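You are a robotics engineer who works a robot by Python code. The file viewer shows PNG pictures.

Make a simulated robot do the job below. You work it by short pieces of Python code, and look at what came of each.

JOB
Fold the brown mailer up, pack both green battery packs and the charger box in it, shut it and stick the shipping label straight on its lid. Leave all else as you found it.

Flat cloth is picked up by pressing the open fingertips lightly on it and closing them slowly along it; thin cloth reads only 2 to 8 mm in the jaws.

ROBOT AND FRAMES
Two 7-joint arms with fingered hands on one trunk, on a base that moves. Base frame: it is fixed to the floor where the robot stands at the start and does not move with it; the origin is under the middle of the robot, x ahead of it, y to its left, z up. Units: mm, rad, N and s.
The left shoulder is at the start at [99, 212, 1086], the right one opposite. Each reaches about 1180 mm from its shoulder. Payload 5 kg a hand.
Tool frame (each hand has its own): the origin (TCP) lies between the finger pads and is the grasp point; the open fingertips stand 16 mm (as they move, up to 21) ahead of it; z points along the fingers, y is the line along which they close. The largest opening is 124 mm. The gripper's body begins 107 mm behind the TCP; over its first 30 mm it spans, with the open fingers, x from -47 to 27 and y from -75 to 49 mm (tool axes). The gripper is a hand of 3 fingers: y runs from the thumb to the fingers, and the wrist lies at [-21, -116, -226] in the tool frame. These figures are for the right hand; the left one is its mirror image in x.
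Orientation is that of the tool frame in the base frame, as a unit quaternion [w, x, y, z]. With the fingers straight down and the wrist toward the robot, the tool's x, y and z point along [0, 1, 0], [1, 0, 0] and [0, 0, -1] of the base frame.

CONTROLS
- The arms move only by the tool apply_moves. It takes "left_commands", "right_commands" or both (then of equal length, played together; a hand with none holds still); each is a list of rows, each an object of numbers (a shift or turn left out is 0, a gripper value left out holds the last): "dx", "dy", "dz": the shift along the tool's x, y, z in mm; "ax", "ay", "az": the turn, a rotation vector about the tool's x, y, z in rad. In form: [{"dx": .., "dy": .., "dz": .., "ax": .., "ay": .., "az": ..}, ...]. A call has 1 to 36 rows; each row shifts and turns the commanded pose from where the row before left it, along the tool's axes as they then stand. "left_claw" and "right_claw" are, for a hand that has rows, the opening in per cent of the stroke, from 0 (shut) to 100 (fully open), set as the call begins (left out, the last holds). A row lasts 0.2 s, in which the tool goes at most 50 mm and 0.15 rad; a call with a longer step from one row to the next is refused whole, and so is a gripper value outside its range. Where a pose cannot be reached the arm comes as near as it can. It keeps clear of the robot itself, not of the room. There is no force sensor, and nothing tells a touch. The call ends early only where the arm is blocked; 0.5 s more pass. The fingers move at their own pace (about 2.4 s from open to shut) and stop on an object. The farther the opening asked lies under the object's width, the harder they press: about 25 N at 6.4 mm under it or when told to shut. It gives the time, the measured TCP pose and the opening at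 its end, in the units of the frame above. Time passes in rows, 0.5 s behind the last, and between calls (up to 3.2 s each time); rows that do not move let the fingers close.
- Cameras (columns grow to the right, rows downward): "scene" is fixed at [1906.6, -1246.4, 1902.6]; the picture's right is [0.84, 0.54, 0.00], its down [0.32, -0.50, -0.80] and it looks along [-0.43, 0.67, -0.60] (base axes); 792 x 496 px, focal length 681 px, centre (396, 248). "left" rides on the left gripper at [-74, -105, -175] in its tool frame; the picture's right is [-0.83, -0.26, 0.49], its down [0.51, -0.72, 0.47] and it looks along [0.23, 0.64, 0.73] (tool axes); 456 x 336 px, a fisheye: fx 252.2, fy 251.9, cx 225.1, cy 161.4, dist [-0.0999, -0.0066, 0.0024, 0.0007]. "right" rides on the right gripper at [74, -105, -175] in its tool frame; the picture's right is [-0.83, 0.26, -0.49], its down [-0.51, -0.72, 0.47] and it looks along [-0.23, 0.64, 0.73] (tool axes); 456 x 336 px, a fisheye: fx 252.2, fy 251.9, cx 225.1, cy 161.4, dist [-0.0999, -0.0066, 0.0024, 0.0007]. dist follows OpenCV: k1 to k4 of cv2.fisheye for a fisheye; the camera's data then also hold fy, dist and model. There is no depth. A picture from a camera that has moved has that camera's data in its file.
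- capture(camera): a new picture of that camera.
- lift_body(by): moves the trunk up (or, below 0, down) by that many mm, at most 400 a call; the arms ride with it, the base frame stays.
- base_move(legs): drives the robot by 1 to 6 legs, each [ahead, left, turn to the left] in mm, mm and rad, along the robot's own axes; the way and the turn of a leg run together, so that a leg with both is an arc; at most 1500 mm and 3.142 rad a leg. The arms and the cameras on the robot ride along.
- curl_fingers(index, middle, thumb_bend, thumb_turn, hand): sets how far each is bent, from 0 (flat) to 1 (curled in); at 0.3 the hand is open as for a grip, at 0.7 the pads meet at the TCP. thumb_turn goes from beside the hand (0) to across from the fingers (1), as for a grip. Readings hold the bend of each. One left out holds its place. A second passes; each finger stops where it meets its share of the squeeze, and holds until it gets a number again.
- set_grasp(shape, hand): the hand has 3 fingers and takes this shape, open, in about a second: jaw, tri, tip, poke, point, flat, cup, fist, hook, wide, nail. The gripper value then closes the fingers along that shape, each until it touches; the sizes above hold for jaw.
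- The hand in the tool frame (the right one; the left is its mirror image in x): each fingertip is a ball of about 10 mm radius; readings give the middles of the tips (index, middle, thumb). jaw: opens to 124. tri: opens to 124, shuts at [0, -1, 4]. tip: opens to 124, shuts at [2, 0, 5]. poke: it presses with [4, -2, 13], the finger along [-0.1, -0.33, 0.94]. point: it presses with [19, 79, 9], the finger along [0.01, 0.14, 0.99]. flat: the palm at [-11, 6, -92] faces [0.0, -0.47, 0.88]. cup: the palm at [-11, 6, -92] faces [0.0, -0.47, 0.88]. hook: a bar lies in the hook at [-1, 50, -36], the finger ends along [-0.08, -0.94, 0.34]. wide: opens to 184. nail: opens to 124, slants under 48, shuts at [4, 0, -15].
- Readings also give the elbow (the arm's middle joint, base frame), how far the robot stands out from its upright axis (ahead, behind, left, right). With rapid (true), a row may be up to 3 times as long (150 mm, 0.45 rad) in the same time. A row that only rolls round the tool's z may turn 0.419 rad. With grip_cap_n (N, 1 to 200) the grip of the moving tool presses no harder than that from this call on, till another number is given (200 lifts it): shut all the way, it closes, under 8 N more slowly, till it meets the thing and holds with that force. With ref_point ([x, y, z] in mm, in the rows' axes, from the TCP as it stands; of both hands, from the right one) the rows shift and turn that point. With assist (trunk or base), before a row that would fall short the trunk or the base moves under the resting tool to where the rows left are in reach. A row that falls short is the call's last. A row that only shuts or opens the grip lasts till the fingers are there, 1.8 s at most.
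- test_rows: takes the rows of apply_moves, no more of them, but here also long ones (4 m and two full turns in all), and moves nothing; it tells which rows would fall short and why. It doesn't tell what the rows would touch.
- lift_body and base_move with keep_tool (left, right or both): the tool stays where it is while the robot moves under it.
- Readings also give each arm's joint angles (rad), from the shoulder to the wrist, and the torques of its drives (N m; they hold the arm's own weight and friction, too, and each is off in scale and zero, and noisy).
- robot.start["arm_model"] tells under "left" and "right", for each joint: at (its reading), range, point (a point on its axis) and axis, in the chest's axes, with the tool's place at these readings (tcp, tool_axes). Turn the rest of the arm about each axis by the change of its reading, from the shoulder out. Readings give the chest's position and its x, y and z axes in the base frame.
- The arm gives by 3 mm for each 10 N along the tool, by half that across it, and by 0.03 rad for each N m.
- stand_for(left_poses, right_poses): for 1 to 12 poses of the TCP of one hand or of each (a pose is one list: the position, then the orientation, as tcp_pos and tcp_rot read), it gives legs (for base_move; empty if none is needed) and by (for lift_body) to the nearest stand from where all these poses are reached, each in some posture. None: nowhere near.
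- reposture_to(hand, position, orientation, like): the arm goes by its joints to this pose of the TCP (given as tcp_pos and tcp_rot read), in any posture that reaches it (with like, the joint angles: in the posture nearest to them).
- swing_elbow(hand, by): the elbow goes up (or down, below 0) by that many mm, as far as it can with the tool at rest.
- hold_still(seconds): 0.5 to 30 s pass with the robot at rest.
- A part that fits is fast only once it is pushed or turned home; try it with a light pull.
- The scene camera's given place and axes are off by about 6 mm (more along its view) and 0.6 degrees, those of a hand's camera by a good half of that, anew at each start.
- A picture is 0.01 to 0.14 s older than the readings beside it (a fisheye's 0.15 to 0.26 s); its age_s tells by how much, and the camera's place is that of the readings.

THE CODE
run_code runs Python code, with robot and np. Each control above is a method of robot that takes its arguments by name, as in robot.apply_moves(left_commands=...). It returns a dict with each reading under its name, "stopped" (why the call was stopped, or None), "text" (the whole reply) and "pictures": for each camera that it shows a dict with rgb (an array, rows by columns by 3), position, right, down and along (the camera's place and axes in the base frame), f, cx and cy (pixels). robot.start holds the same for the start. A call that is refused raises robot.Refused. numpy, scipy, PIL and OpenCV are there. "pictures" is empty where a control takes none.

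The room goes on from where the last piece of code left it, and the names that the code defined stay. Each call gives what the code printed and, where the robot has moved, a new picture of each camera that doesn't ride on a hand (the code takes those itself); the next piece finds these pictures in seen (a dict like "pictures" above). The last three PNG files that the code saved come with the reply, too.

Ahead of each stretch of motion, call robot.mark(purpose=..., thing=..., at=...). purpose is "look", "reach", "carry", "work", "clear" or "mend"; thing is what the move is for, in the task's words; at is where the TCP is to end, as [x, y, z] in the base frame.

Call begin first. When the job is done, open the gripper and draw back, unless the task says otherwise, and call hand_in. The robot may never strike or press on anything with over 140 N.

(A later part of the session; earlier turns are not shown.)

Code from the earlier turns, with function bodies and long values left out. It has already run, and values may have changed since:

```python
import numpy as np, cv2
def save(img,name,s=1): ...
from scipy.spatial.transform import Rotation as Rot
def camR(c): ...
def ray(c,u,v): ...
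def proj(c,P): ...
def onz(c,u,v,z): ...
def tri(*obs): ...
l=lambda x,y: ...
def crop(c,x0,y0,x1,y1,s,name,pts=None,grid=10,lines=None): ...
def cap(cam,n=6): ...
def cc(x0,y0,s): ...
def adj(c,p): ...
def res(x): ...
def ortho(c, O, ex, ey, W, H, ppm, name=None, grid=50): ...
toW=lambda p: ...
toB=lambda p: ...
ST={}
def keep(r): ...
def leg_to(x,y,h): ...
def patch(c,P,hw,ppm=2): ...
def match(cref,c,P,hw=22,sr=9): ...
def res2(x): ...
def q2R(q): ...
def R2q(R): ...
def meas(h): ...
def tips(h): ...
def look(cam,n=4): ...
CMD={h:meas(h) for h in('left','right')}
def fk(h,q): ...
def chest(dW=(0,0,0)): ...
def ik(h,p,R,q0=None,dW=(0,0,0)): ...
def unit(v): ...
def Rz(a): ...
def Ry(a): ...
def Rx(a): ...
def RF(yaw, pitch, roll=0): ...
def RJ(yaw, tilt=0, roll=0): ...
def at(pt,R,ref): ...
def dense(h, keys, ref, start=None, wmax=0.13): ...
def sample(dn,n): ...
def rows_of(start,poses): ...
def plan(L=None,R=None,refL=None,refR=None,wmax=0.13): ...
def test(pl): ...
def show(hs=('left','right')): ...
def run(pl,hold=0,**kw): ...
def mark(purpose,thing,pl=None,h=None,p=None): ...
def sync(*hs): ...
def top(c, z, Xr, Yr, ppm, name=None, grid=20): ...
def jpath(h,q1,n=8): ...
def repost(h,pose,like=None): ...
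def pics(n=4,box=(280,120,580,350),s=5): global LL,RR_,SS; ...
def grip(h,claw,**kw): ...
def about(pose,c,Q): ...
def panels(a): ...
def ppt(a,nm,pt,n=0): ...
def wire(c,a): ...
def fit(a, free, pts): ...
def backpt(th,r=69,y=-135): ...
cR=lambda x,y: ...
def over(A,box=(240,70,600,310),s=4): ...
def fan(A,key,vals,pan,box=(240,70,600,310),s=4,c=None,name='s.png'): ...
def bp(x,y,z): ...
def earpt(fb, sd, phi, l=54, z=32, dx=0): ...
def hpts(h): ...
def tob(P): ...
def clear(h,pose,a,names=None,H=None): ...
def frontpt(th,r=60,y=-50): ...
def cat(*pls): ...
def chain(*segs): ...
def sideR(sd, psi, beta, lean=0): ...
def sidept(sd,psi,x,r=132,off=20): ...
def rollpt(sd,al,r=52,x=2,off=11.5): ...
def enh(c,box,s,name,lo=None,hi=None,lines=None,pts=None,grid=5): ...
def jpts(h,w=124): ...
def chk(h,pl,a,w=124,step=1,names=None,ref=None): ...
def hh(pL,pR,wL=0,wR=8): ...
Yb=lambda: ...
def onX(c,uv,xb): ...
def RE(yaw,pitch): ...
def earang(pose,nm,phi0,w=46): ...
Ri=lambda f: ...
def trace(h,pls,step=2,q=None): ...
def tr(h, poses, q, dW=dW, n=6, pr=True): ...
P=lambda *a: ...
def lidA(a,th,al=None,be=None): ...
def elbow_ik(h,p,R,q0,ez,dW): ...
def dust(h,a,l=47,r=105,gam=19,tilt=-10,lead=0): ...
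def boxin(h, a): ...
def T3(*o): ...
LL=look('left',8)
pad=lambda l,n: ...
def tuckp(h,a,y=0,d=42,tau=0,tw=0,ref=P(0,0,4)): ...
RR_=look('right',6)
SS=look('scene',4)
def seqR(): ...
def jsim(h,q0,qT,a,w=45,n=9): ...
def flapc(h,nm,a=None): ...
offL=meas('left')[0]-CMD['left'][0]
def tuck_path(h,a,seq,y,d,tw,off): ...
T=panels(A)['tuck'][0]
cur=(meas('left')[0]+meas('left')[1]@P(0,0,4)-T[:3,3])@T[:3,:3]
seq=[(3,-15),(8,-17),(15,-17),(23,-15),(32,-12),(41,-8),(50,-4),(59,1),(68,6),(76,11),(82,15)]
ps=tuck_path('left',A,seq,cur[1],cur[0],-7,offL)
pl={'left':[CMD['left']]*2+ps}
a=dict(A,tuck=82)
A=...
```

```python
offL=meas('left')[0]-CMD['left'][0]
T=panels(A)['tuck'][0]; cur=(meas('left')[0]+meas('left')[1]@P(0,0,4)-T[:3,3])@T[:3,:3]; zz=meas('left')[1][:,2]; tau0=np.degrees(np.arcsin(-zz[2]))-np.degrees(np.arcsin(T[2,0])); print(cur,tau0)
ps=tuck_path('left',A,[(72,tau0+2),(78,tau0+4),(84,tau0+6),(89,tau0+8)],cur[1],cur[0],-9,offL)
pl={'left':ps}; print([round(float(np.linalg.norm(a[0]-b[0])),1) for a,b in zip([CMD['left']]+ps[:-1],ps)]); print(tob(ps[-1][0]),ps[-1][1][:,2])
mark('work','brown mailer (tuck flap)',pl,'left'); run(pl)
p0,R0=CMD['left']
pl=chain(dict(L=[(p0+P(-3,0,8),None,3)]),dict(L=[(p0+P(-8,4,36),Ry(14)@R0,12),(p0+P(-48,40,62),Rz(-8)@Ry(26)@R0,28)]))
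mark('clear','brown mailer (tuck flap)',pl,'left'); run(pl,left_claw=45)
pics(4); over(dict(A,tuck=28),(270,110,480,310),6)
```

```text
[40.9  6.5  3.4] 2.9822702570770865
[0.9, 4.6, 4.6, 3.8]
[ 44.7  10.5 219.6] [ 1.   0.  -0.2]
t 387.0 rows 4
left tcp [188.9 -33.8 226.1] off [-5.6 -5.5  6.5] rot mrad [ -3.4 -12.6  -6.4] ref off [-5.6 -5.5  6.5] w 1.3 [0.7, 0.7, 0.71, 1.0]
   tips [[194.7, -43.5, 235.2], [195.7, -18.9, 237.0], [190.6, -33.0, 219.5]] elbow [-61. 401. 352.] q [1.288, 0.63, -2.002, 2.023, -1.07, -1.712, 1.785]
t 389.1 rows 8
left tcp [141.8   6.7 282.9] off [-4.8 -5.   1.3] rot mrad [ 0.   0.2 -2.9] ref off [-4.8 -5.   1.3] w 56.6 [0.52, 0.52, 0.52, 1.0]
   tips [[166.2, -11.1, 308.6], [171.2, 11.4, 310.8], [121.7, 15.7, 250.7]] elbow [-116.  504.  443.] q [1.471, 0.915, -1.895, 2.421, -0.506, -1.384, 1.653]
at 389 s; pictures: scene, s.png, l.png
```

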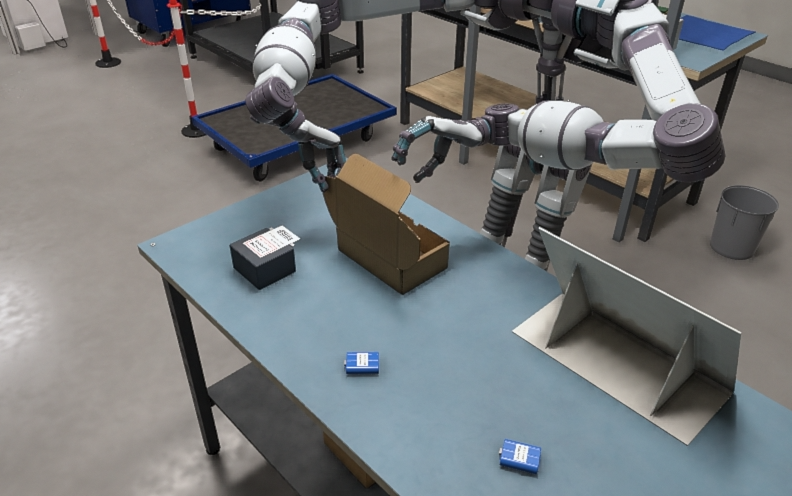

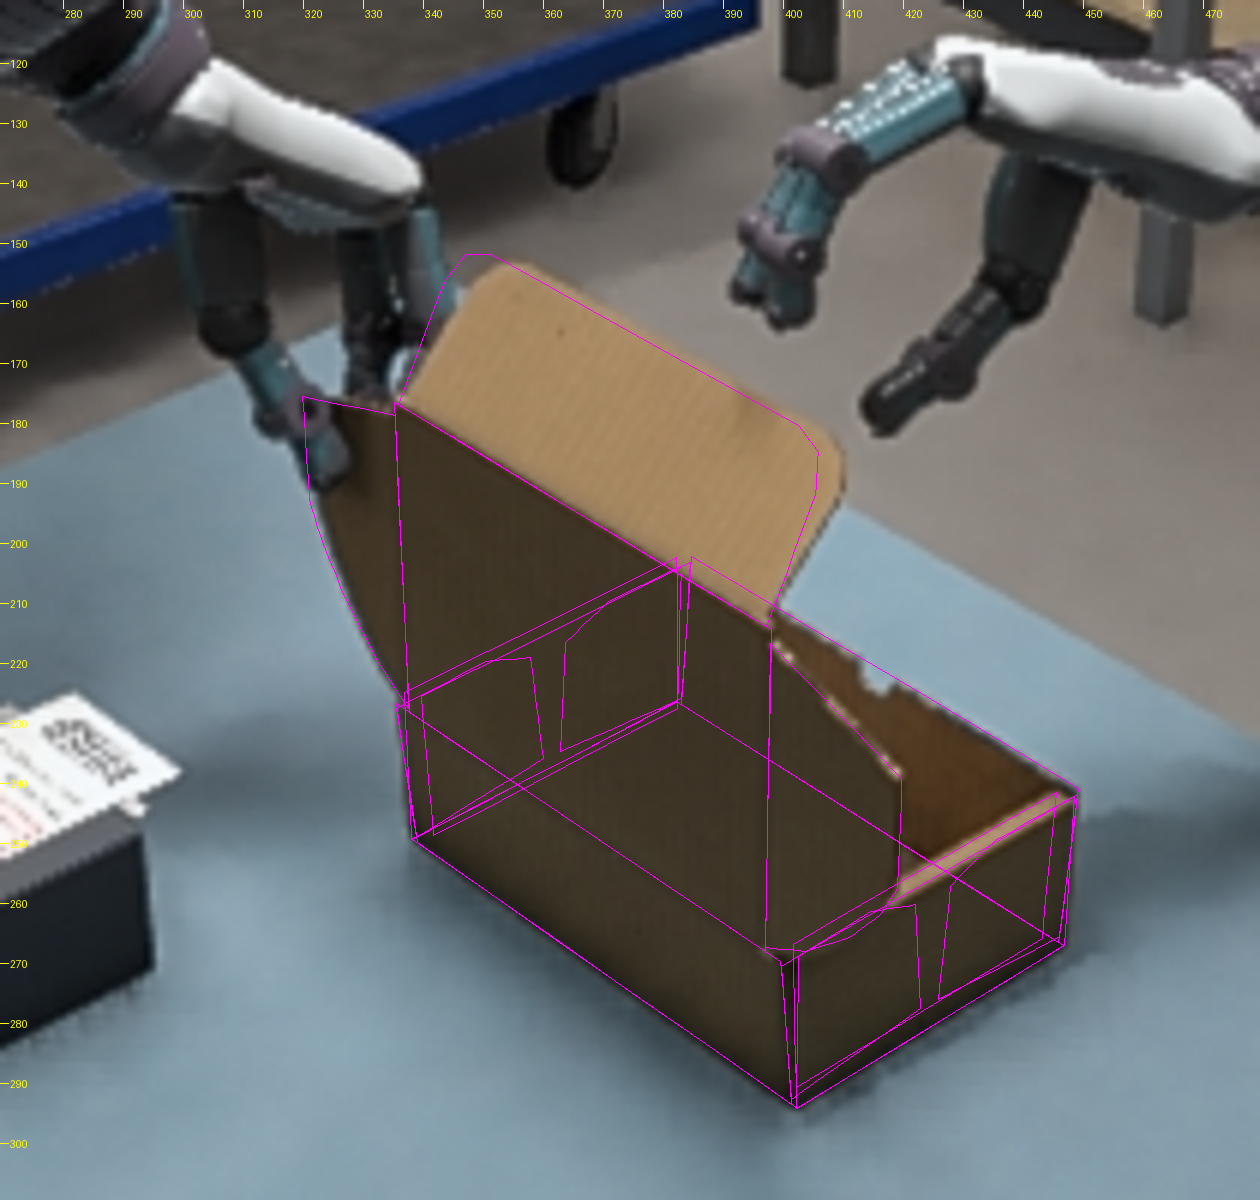

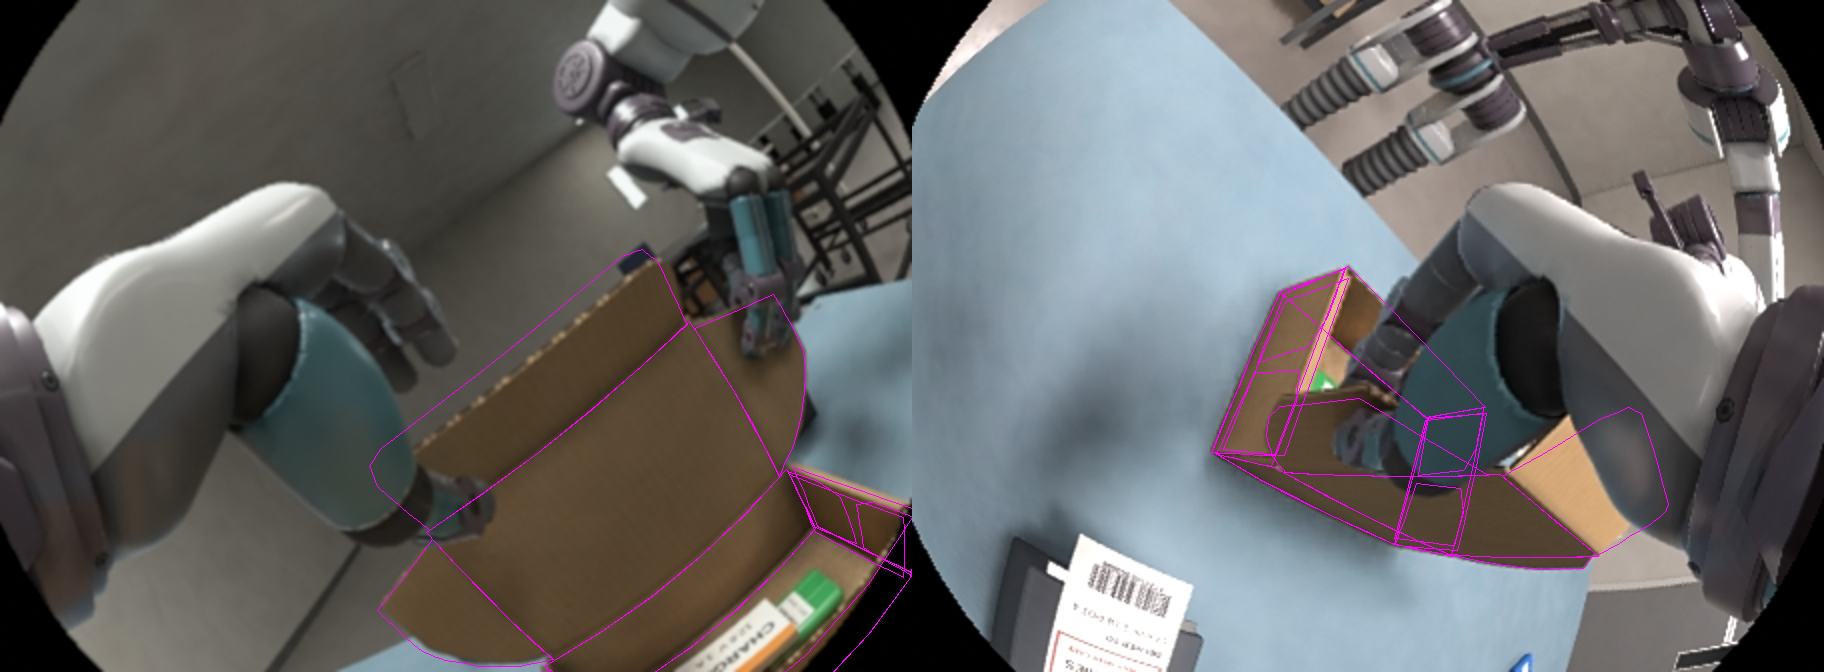

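```python
A=fit(dict(A,tuck=40),['lid','tuck','DR','DL'],[(SS,(398,213),'lid',(149,107)),(SS,(336,176.5),'lid',(149,-107)),(SS,(419,238.3),'DL',(69,-119)),(SS,(407,182),'tuck',(71,86)),(SS,(356,153.5),'tuck',(71,-86)),(LL,(344,163),'lid',(149,-107)),(LL,(326,130),'tuck',(71,-90)),(LL,(189,303.5),'DL',(69,-119)),(LL,(388,147.5),'DR',(69,119))])
print(flapc('right','DR')); T=panels(A)['DR'][0]; p,R=meas('right'); print((p-T[:3,3])@T[:3,:3],(T[:3,:3].T@R).round(2))
for l,r in((41,104),(50,100)):
  for gam in(23,30,36,42):
    for tilt in(-10,5):
        a=lidA(A,40,96); ps=dust('left',a,l=l,r=r,gam=gam,tilt=tilt); c=clear('left',ps,a,None,jpts('left',3))
        print(l,gam,tilt,{k:c[k] for k in('tuck','lid','OL','IL','F')},hh(ps,dust('right',a,l=l,r=r,gam=gam,tilt=tilt),3,3)[0])
```

```text
{'lid': 6.3, 'tuck': 43.1, 'DR': 8.1, 'DL': -2.6} px 2.0
[[50.4, 98.7, 6.6], [29.1, 104.7, 6.8], [42.2, 103.2, -11.6]]
[ 44.2 105.2  -0.1] [[ 0.9  0.  -0.4]
 [-0.4 -0.1 -0.9]
 [-0.1  1.  -0.1]]
41 23 -10 {'tuck': (-7, 7), 'lid': (11, 4), 'OL': (23, 8), 'IL': (21, 0), 'F': (34, 2)} 60
41 23 5 {'tuck': (-1, 7), 'lid': (12, 4), 'OL': (22, 8), 'IL': (22, 8), 'F': (33, 2)} 93
41 30 -10 {'tuck': (4, 7), 'lid': (11, 4), 'OL': (23, 8), 'IL': (21, 0), 'F': (28, 10)} 58
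41 30 5 {'tuck': (10, 7), 'lid': (13, 4), 'OL': (22, 8), 'IL': (22, 8), 'F': (26, 2)} 91
41 36 -10 {'tuck': (14, 13), 'lid': (12, 4), 'OL': (22, 9), 'IL': (22, 0), 'F': (21, 10)} 57
41 36 5 {'tuck': (20, 6), 'lid': (13, 4), 'OL': (21, 9), 'IL': (23, 8), 'F': (20, 2)} 90
41 42 -10 {'tuck': (24, 13), 'lid': (12, 4), 'OL': (15, 10), 'IL': (19, 10), 'F': (15, 10)} 55
41 42 5 {'tuck': (26, 6), 'lid': (14, 4), 'OL': (18, 9), 'IL': (20, 9), 'F': (15, 2)} 90
50 23 -10 {'tuck': (1, 13), 'lid': (20, 4), 'OL': (14, 8), 'IL': (13, 8), 'F': (24, 2)} 58
50 23 5 {'tuck': (7, 7), 'lid': (21, 4), 'OL': (13, 8), 'IL': (12, 8), 'F': (23, 2)} 91
50 30 -10 {'tuck': (12, 13), 'lid': (20, 4), 'OL': (14, 8), 'IL': (13, 8), 'F': (19, 10)} 56
50 30 5 {'tuck': (20, 7), 'lid': (22, 4), 'OL': (13, 8), 'IL': (13, 8), 'F': (16, 2)} 89
50 36 -10 {'tuck': (22, 13), 'lid': (21, 4), 'OL': (12, 9), 'IL': (13, 9), 'F': (13, 10)} 55
50 36 5 {'tuck': (29, 13), 'lid': (22, 4), 'OL': (12, 9), 'IL': (13, 8), 'F': (10, 2)} 89
50 42 -10 {'tuck': (32, 13), 'lid': (21, 4), 'OL': (8, 10), 'IL': (9, 9), 'F': (7, 10)} 53
50 42 5 {'tuck': (35, 6), 'lid': (23, 4), 'OL': (9, 9), 'IL': (12, 9), 'F': (5, 2)} 88
at 389 s; pictures: none, as the robot has not moved
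```

```python
A['DL']=0.
DP=dict(l=44,r=104,gam=23,tilt=-10)
pDL,RDL=dust('left',A,**DP); preL=pDL-RDL[:,2]*50
plL=plan(L=[(bp(-20,130,280),RJ(-35,22),45),(bp(-5,200,262),RJ(-72,0),45),(bp(28,225,240),RJ(-115,-6),45),(preL+P(-8,8,12),Rz(12)@RDL,40),(preL,RDL,25),(pDL,RDL,18)],wmax=0.145)
chk('left',plL,A,45,3); q=trace('left',plL['left'],3); print(len(plL['left'])); test(plL)
FS=((89,0,0,23,-10),(89,45,10,26,-6),(82,88,0,31,0),(62,96,0,32,0),(38,96,0,32,0))
ksL=[dust('left',lidA(A,th,al),l=44,r=104,lead=ld,gam=g,tilt=t) for th,al,ld,g,t in FS]; ksR=[dust('right',lidA(A,th,al),l=44,r=104,lead=ld,gam=g,tilt=t) for th,al,ld,g,t in FS]
tr('left',[ksL[0]]+ksL,q,(0,0,0)); tr('right',[CMD['right']]+ksR,ST['right_joint angles'],(0,0,0))
```

```text
[-15.  89. 281.] [('tuck', 17, 4), ('lid', 87, 4), ('DL', 94, 4)] low 250
[-20. 139. 279.] [('tuck', 29, 0), ('lid', 82, 4), ('DL', 86, 4)] low 257
[-12. 184. 269.] [('tuck', 48, 1), ('DL', 80, 4), ('lid', 83, 4)] low 253
[  2. 210. 255.] [('tuck', 51, 6), ('DL', 69, 4), ('lid', 84, 5)] low 240
[ 23. 224. 242.] [('tuck', 51, 6), ('DL', 56, 4), ('lid', 81, 5)] low 224
[ 40. 217. 239.] [('DL', 52, 4), ('tuck', 59, 6), ('lid', 78, 4)] low 220
[ 55. 193. 238.] [('DL', 44, 8), ('tuck', 51, 5), ('lid', 61, 4)] low 217
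[ 72. 173. 227.] [('DL', 29, 8), ('tuck', 45, 4), ('lid', 49, 4)] low 204
[ 82. 152. 180.] [('DL', 20, 4), ('lid', 29, 4), ('tuck', 51, 5)] low 156
[-10.  70. 282.] [ 1.6  1.  -1.9  2.4 -0.3 -1.2  1.6] 0.0 elbow [-154.  540.  475.] wrist [-85. 117. 361.]
[-20. 123. 280.] [ 1.9  1.2 -2.   2.4  0.4 -0.6  1.3] 0.0 elbow [-229.  586.  550.] wrist [-26. 209. 437.]
[-15. 170. 273.] [ 1.9  1.2 -1.9  2.1  1.5 -0.6 -0. ] 0.0 elbow [-238.  590.  553.] wrist [ 55. 267. 473.]
[ -3. 203. 260.] [ 1.8  1.1 -1.8  1.9  2.  -0.9 -0.7] 0.0 elbow [-192.  567.  549.] wrist [140. 280. 487.]
[ 16. 221. 245.] [ 1.8  1.  -1.8  1.7  2.1 -1.1 -1.2] 0.0 elbow [-148.  538.  540.] wrist [204. 278. 478.]
[ 35. 223. 239.] [ 1.7  0.9 -1.7  1.6  2.1 -1.3 -1.6] 0.0 elbow [-116.  512.  534.] wrist [243. 260. 475.]
[ 50. 201. 238.] [ 1.7  0.9 -1.7  1.6  2.2 -1.4 -2. ] 0.0 elbow [-102.  500.  523.] wrist [257. 244. 473.]
[ 66. 178. 236.] [ 1.7  0.8 -1.6  1.5  2.1 -1.5 -2.4] 0.0 elbow [-83. 481. 512.] wrist [276. 225. 468.]
[ 80. 159. 196.] [ 1.6  0.8 -1.7  1.4  2.1 -1.6 -2.6] 0.0 elbow [-54. 446. 495.] wrist [304. 194. 429.]
26
26 rows: every row is in reach
left fingertips at the last pose, as now bent (base frame): [[1314.0, -167.0, 1017.0], [1292.0, -161.0, 1026.0], [1292.0, -239.0, 1036.0]]
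[233. 113. 180.] [ 1.6  0.7 -1.7  1.4  2.1 -1.6 -2.6] 0.0 el [-51. 440. 487.] wr [305. 187. 412.]
[202. 101. 179.] [ 1.6  1.  -1.7  1.8  2.  -0.9 -1.7] 0.0 el [-131.  524.  490.] wr [183. 224. 401.]
[177.  71. 173.] [ 1.4  1.1 -1.6  2.1  1.1 -0.5 -0.6] 0.0 el [-179.  554.  459.] wr [ 57. 192. 362.]
[147.  66. 147.] [ 0.8  1.1 -1.2  2.2 -0.  -0.6 -0.1] 0.0 el [-253.  558.  345.] wr [-46. 172. 273.]
[126.  66. 105.] [ 0.2  0.9 -0.8  2.1 -1.1 -0.4  0.4] 0.0 el [-367.  518.  225.] wr [-102.  173.  141.]
[ 230. -192.  180.] [ 1.6  0.6 -1.7  1.4  2.1 -1.5 -2.5] 0.0 el [ -43. -538.  485.] wr [ 300. -268.  412.]
[ 199. -179.  179.] [ 1.6  0.9 -1.7  1.8  2.  -0.8 -1.6] 0.0 el [-115. -622.  490.] wr [ 177. -302.  401.]
[ 174. -149.  173.] [ 1.4  1.  -1.6  2.1  0.9 -0.6 -0.5] 0.0 el [-158. -649.  440.] wr [  52. -266.  362.]
[ 145. -142.  147.] [ 0.9  1.  -1.3  2.2 -0.  -0.7 -0.1] 0.0 el [-229. -648.  317.] wr [ -51. -245.  273.]
[ 123. -142.  105.] [ 0.4  0.9 -1.1  2.1 -1.  -0.5  0.3] 0.0 el [-332. -618.  214.] wr [-107. -244.  141.]
at 389 s; pictures: scene
```

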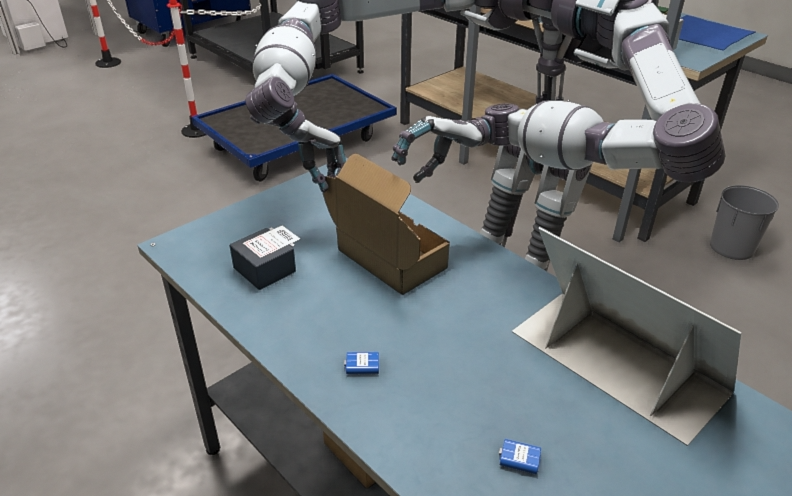

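```python
mark('reach','brown mailer (left dust flap)',plL,'left'); run(plL,left_claw=32)
print(flapc('left','DL'),flapc('right','DR')); pics(4); over(A,(270,110,480,310),6)
```

```text
t 395.1 rows 26
left tcp [228.6 109.6 180.6] off [-4.9 -3.6  1. ] rot mrad [ 0.3 -3.3  0.4] ref off [-4.9 -3.6  1. ] w 38.9 [0.57, 0.57, 0.57, 1.0]
   tips [[200.4, 114.5, 167.8], [200.4, 92.1, 177.4], [259.6, 110.2, 183.0]] elbow [-48. 437. 521.] q [1.702, 0.731, -1.826, 1.435, 2.196, -1.47, -2.641]
[[44.9, -92.7, 33.3], [22.5, -102.2, 33.0], [41.2, -106.9, -26.1]] [[52.1, 98.2, 6.7], [30.9, 106.0, 7.7], [42.9, 103.1, -11.4]]
at 395 s; pictures: scene, s.png, l.png
```

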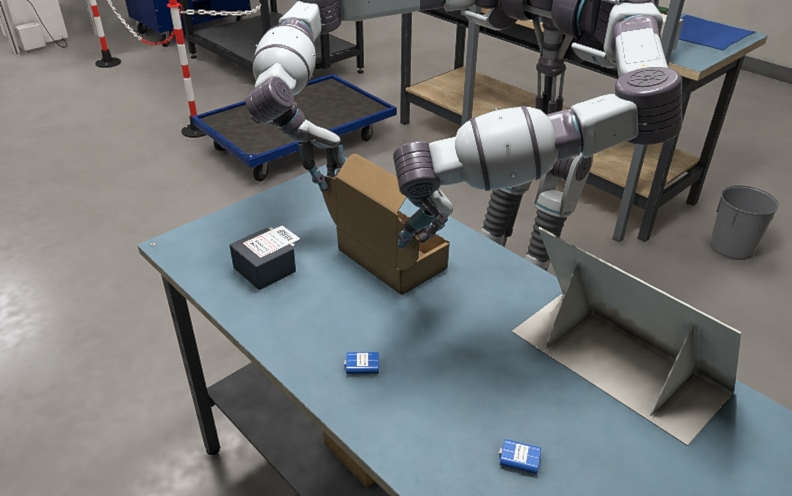

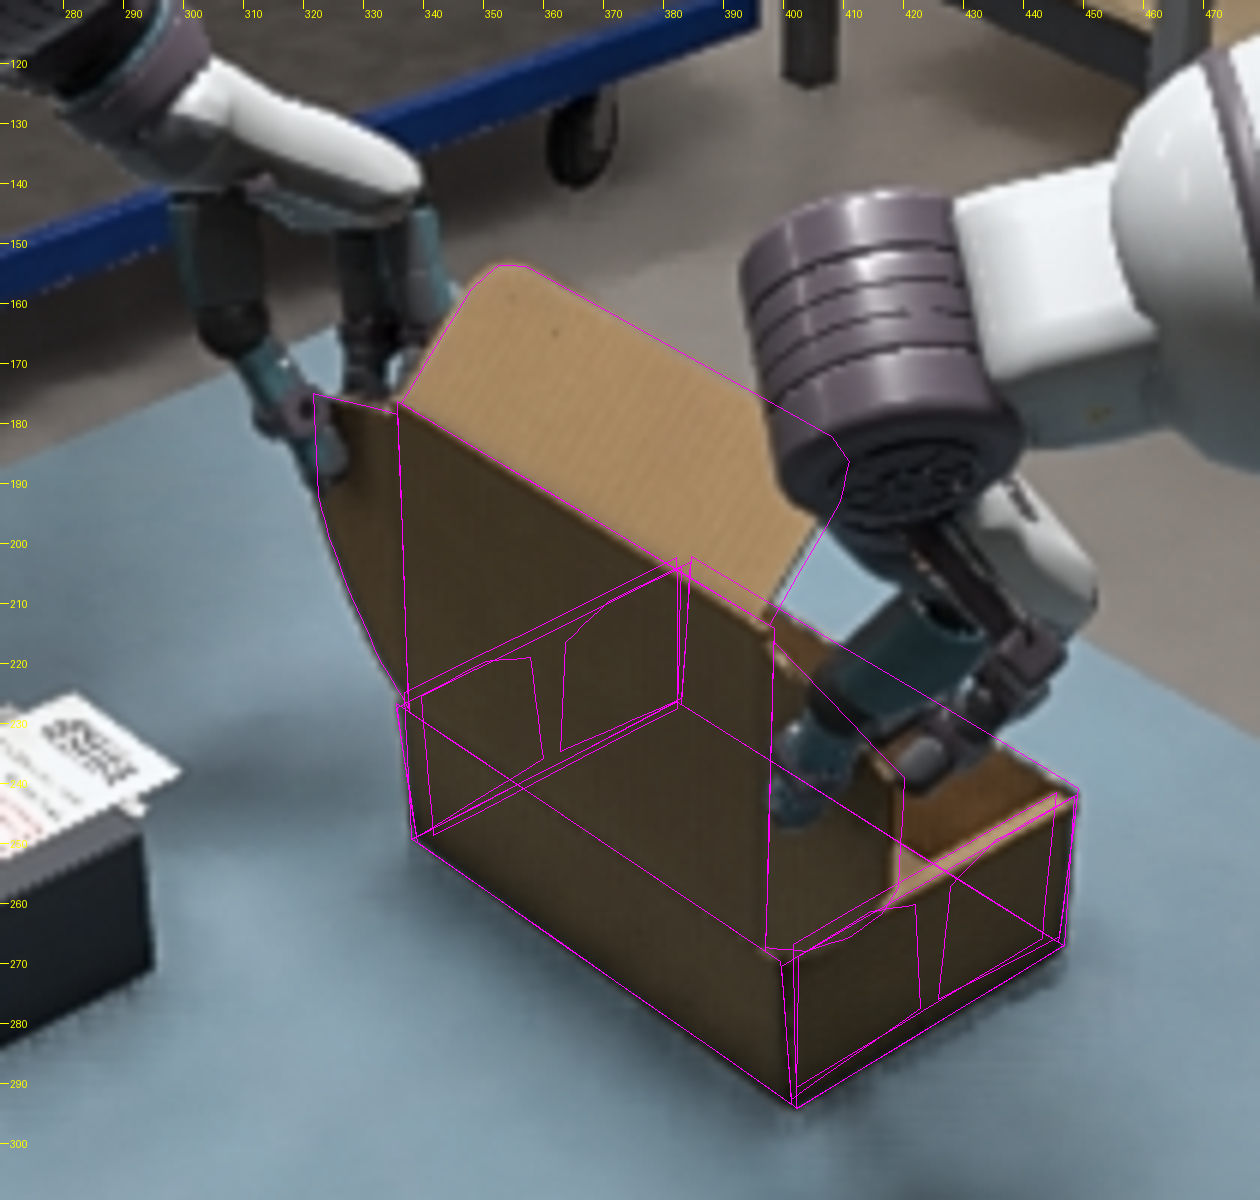

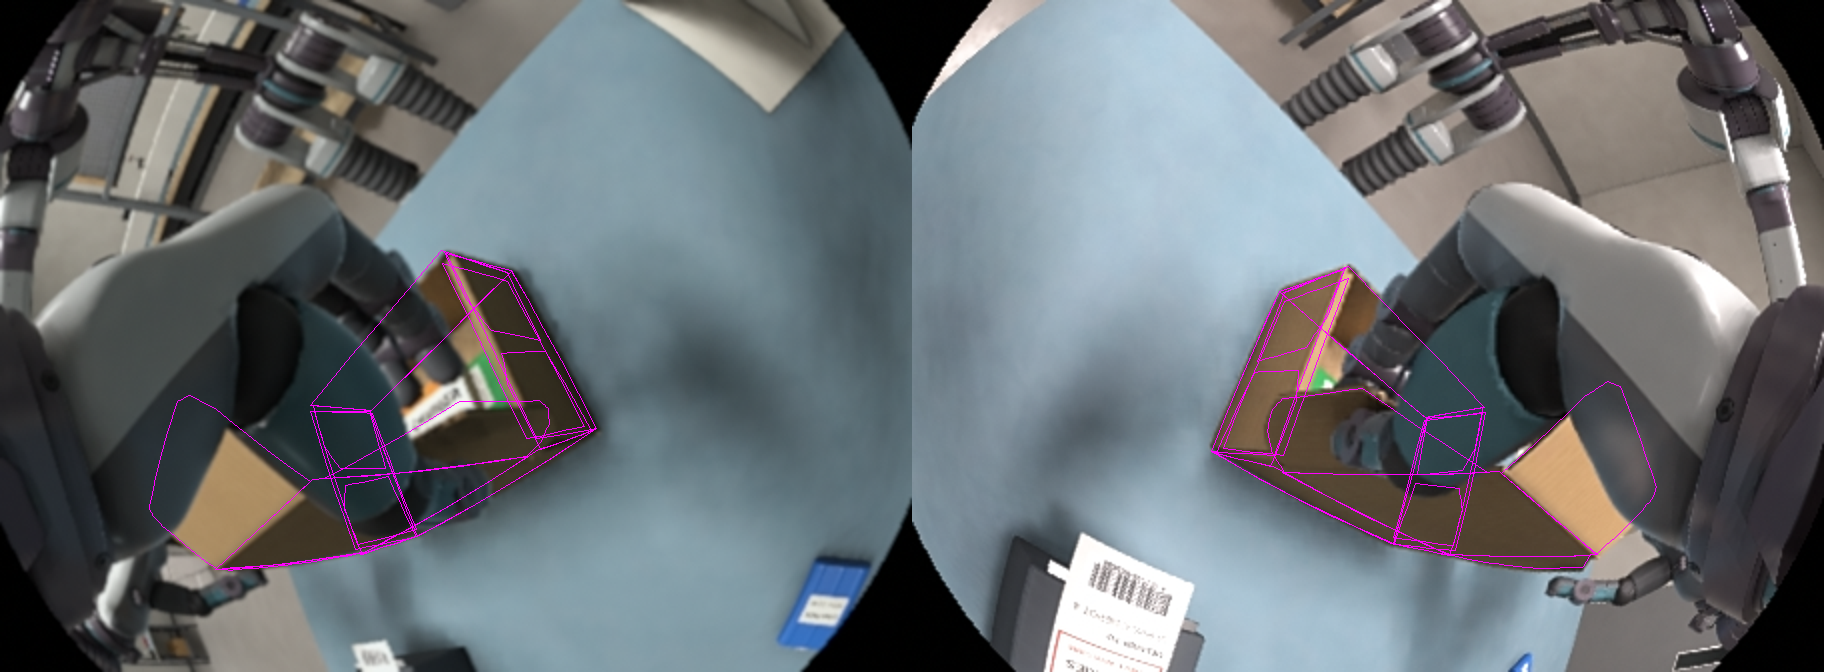

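```python
p0,R0=CMD['left']; d=Yb()@P(6.5,4,0)
pl={'left':[(p0+d*min(1,(i+1)/2),R0) for i in range(8)]}
mark('reach','brown mailer (left dust flap)',pl,'left'); run(pl,left_claw=0)
print(flapc('left','DL'),flapc('right','DR')); pics(4); over(A,(270,110,480,310),6)
```

```text
t 397.1 rows 8
left tcp [236.1 112.7 180. ] off [-4.  -4.4  0.4] rot mrad [-1.6 -2.  -2.1] ref off [-4.  -4.4  0.4] w 1.3 [0.71, 0.71, 0.69, 1.0]
   tips [[230.4, 118.3, 171.2], [229.3, 96.9, 181.0], [247.2, 112.8, 179.5]] elbow [-45. 434. 520.] q [1.698, 0.723, -1.822, 1.407, 2.196, -1.484, -2.655]
[[49.0, -95.6, 3.4], [27.6, -105.4, 4.1], [43.7, -103.6, -13.6]] [[51.3, 97.4, 6.9], [31.0, 105.8, 7.7], [43.0, 103.0, -11.5]]
at 397 s; pictures: scene, s.png, l.png
```

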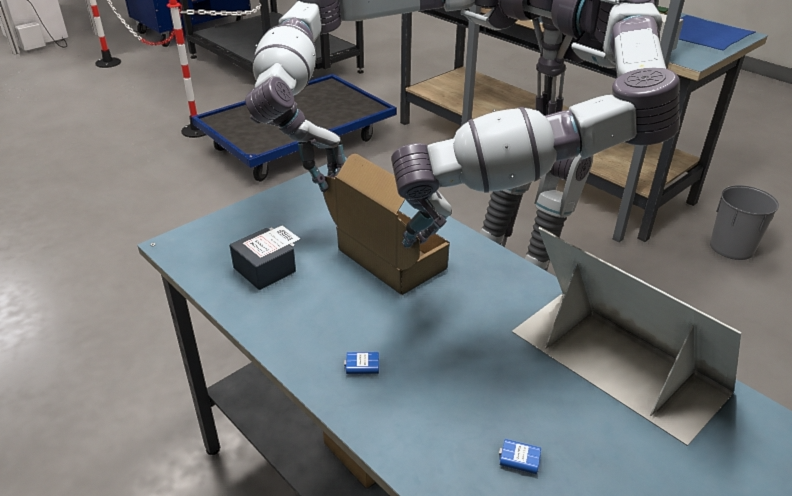

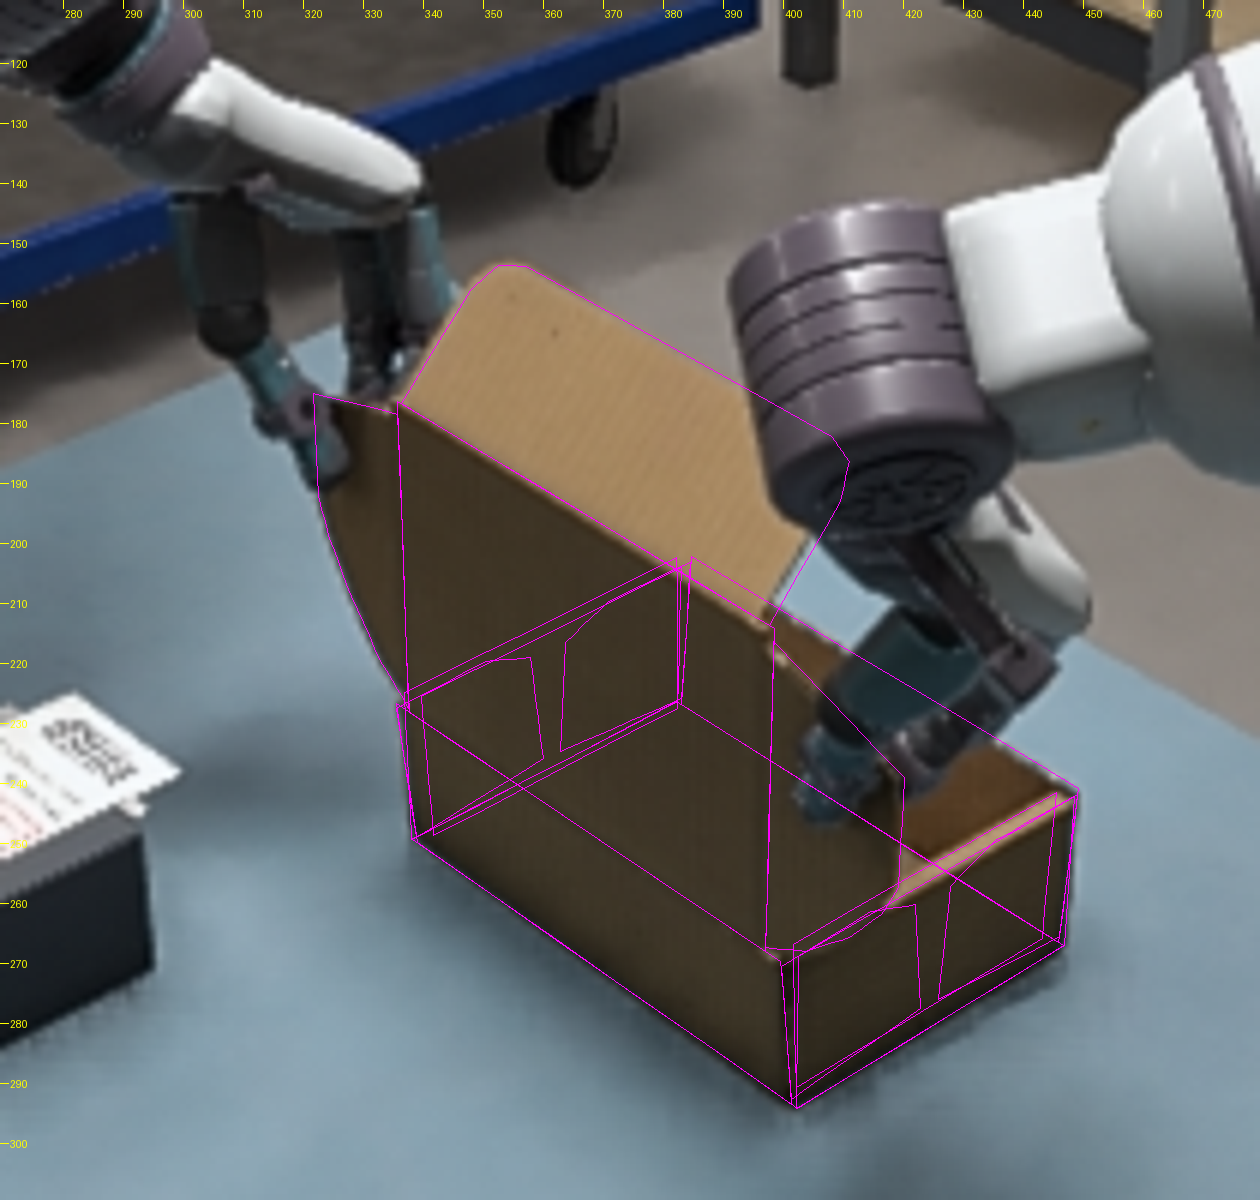

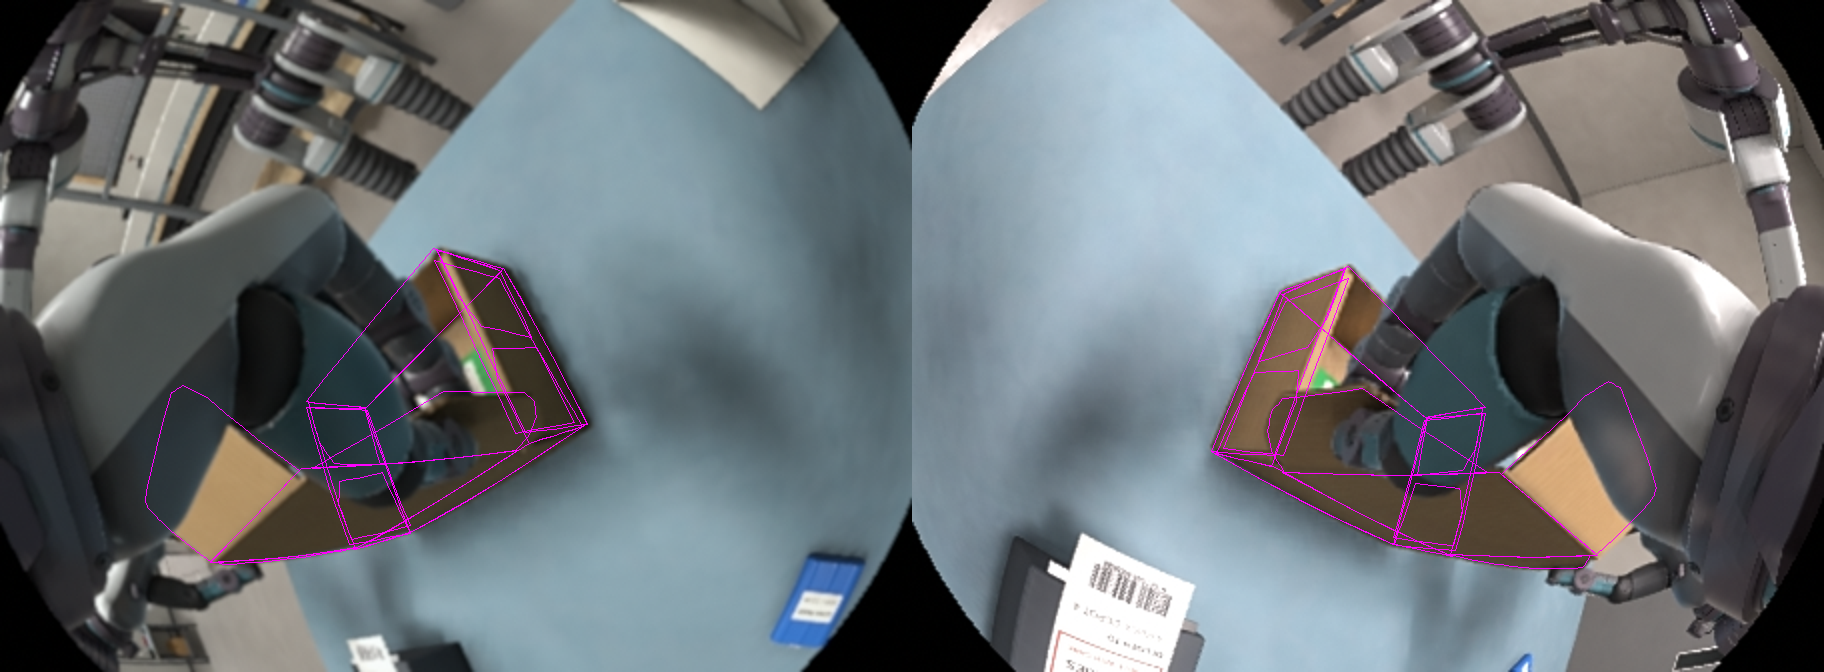

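```python
OFF={h:meas(h)[0]-CMD[h][0] for h in CMD}
LR={}
for h,nm in(('left','DL'),('right','DR')):
    T=panels(A)[nm][0]; c=(meas(h)[0]-T[:3,3])@T[:3,:3]; LR[h]=(c[0],abs(c[1])); print(h,c)
th0=180-A['B']-A['lid']
def dpath(seq,blend=4):
    out={}
    for h in('left','right'):
        ps=[dust(h,lidA(A,th,al),l=LR[h][0],r=LR[h][1],lead=ld,gam=g,tilt=t) for th,al,ld,g,t in seq]
        e=CMD[h][0]+OFF[h]-ps[0][0]; print(h,'start mismatch',e.round(1),np.degrees(Rot.from_matrix(CMD[h][1].T@ps[0][1]).magnitude()).round(1))
        eR=Rot.from_matrix(CMD[h][1]@ps[0][1].T).as_rotvec()
        out[h]=[(p-OFF[h]+e*max(0,1-i/blend),Rot.from_rotvec(eR*max(0,1-i/blend)).as_matrix()@R) for i,(p,R) in enumerate(ps)][1:]
    return out
als=[3,5,8,12,17,23,29,36,43,50,57,64,71,78,85,91,95,97]
seq=[(np.interp(a,[50,97],[th0,76]),a,np.interp(a,[3,8,17,50,90],[-3,7,12,10,0]),np.interp(a,[10,90],[23,32]),np.interp(a,[10,90],[-10,0])) for a in als]
pl=dpath(seq); test(pl)
for h in pl: print([round(Rot.from_matrix(a[1].T@b[1]).magnitude(),3) for a,b in zip([CMD[h]]+pl[h][:-1],pl[h])])
print([clear('left',p,lidA(A,s[0],s[1]),['tuck'],jpts('left',3))['tuck'][0] for p,s in zip(pl['left'],seq[1:])])
```

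```text
left [  43.5 -104.3   -2.5]
right [ 45.1 104.9   0. ]
left start mismatch [4.8 0.  0.1] 0.0
right start mismatch [-4.   0.4 -0.1] 5.3
17 rows: every row is in reach
left fingertips at the last pose, as now bent (base frame): [[1267.0, -126.0, 1009.0], [1265.0, -142.0, 1026.0], [1284.0, -133.0, 1015.0]]
right fingertips at the last pose, as now bent (base frame): [[1083.0, -77.0, 1009.0], [1076.0, -91.0, 1025.0], [1064.0, -75.0, 1015.0]]
[0.105, 0.157, 0.107, 0.132, 0.095, 0.094, 0.11, 0.11, 0.11, 0.095, 0.096, 0.096, 0.096, 0.097, 0.087, 0.072, 0.036]
[0.098, 0.15, 0.1, 0.125, 0.095, 0.094, 0.11, 0.11, 0.11, 0.095, 0.096, 0.096, 0.096, 0.097, 0.087, 0.072, 0.036]
[39, 36, 35, 34, 33, 31, 27, 24, 22, 20, 20, 18, 17, 16, 14, 11, 10]
at 397 s; pictures: scene
```

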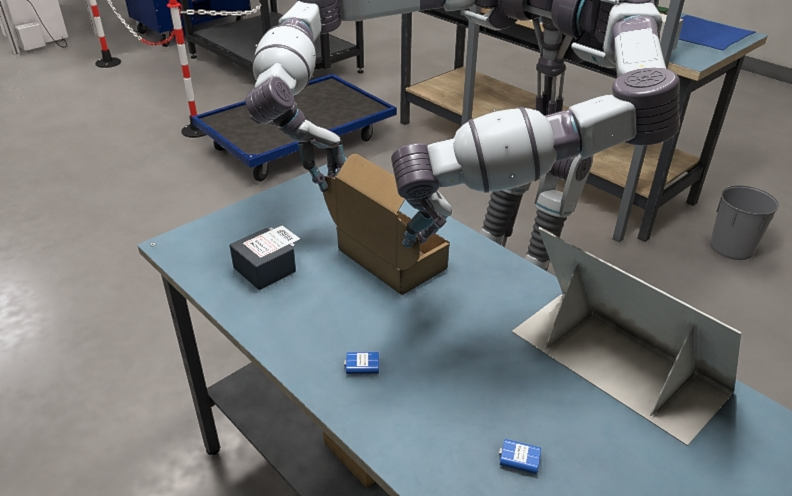

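```python
seq=[(np.interp(a,[50,97],[th0,76]),a,np.interp(a,[3,8,17,50,90],[-3,5,12,10,0]),np.interp(a,[10,90],[23,32]),np.interp(a,[10,90],[-10,0])) for a in als]
pl=dpath(seq); mark('work','brown mailer (dust flaps)',pl,'right'); run(pl)
a=lidA(A,76,97); print(flapc('left','DL',a),flapc('right','DR',a)); pics(4); over(a,(270,110,480,310),6)
```

```text
left start mismatch [4.8 0.  0.1] 0.0
right start mismatch [-4.   0.4 -0.1] 5.3
Traceback (most recent call last):
  File "code166", line 2, in <module>
    pl=dpath(seq); mark('work','brown mailer (dust flaps)',pl,'right'); run(pl)
                                                                        ~~~^^^^
  File "code12", line 44, in run
    r=keep(robot.apply_moves(**a,**kw))
           ~~~~~~~~~~~~~~~~~^^^^^^^^^^
Refused: row 4 steps farther than a row can; nothing moved
at 397 s; pictures: scene
```

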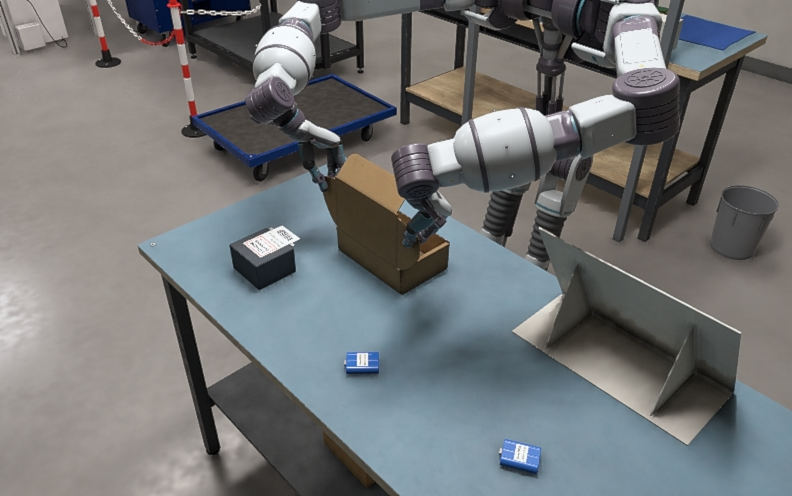

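```python
seq=[(np.interp(a,[50,97],[th0,76]),a,np.interp(a,[3,5,8,12,17,23,50,90],[-3,2,6,9,11,12,10,0]),np.interp(a,[10,90],[23,32]),np.interp(a,[10,90],[-10,0])) for a in als]
pl=dpath(seq); print(max(Rot.from_matrix(a[1].T@b[1]).magnitude() for h in pl for a,b in zip([CMD[h]]+pl[h][:-1],pl[h])))
mark('work','brown mailer (dust flaps)',pl,'right'); run(pl)
a=lidA(A,76,97); print(flapc('left','DL',a),flapc('right','DR',a)); pics(4); over(a,(270,110,480,310),6)
```

```text
left start mismatch [4.8 0.  0.1] 0.0
right start mismatch [-4.   0.4 -0.1] 5.3
0.12217304763960313
t 401.0 rows 17
left tcp [165.9  64.1 168.1] off [-5.6 -5.   2. ] rot mrad [0.4 3.1 0.2] ref off [-5.6 -5.   2. ] w 0.1 [0.71, 0.7, 0.69, 1.0]
   tips [[163.2, 58.7, 158.7], [182.6, 58.5, 178.1], [166.2, 74.9, 165.7]] elbow [-184.  559.  441.] q [1.363, 1.086, -1.658, 2.208, 0.417, -0.56, -0.037]
right tcp [ 161.8 -140.6  167.5] off [-1.3  0.7  2.9] rot mrad [ 1.1 10.9 -2.4] ref off [-1.3  0.7  2.9] w 1.1 [0.71, 0.71, 0.69, 1.0]
   tips [[160.0, -132.4, 158.9], [174.4, -136.2, 174.0], [161.0, -151.7, 164.8]] elbow [-172. -644.  399.] q [1.25, 0.953, -1.525, 2.199, 0.422, -0.688, -0.066]
[[50.2, -97.9, 5.3], [26.8, -112.0, 8.1], [43.8, -103.9, -10.3]] [[51.5, 98.3, 8.3], [33.6, 109.5, 6.9], [46.6, 103.7, -10.5]]
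at 401 s; pictures: scene, s.png, l.png
```

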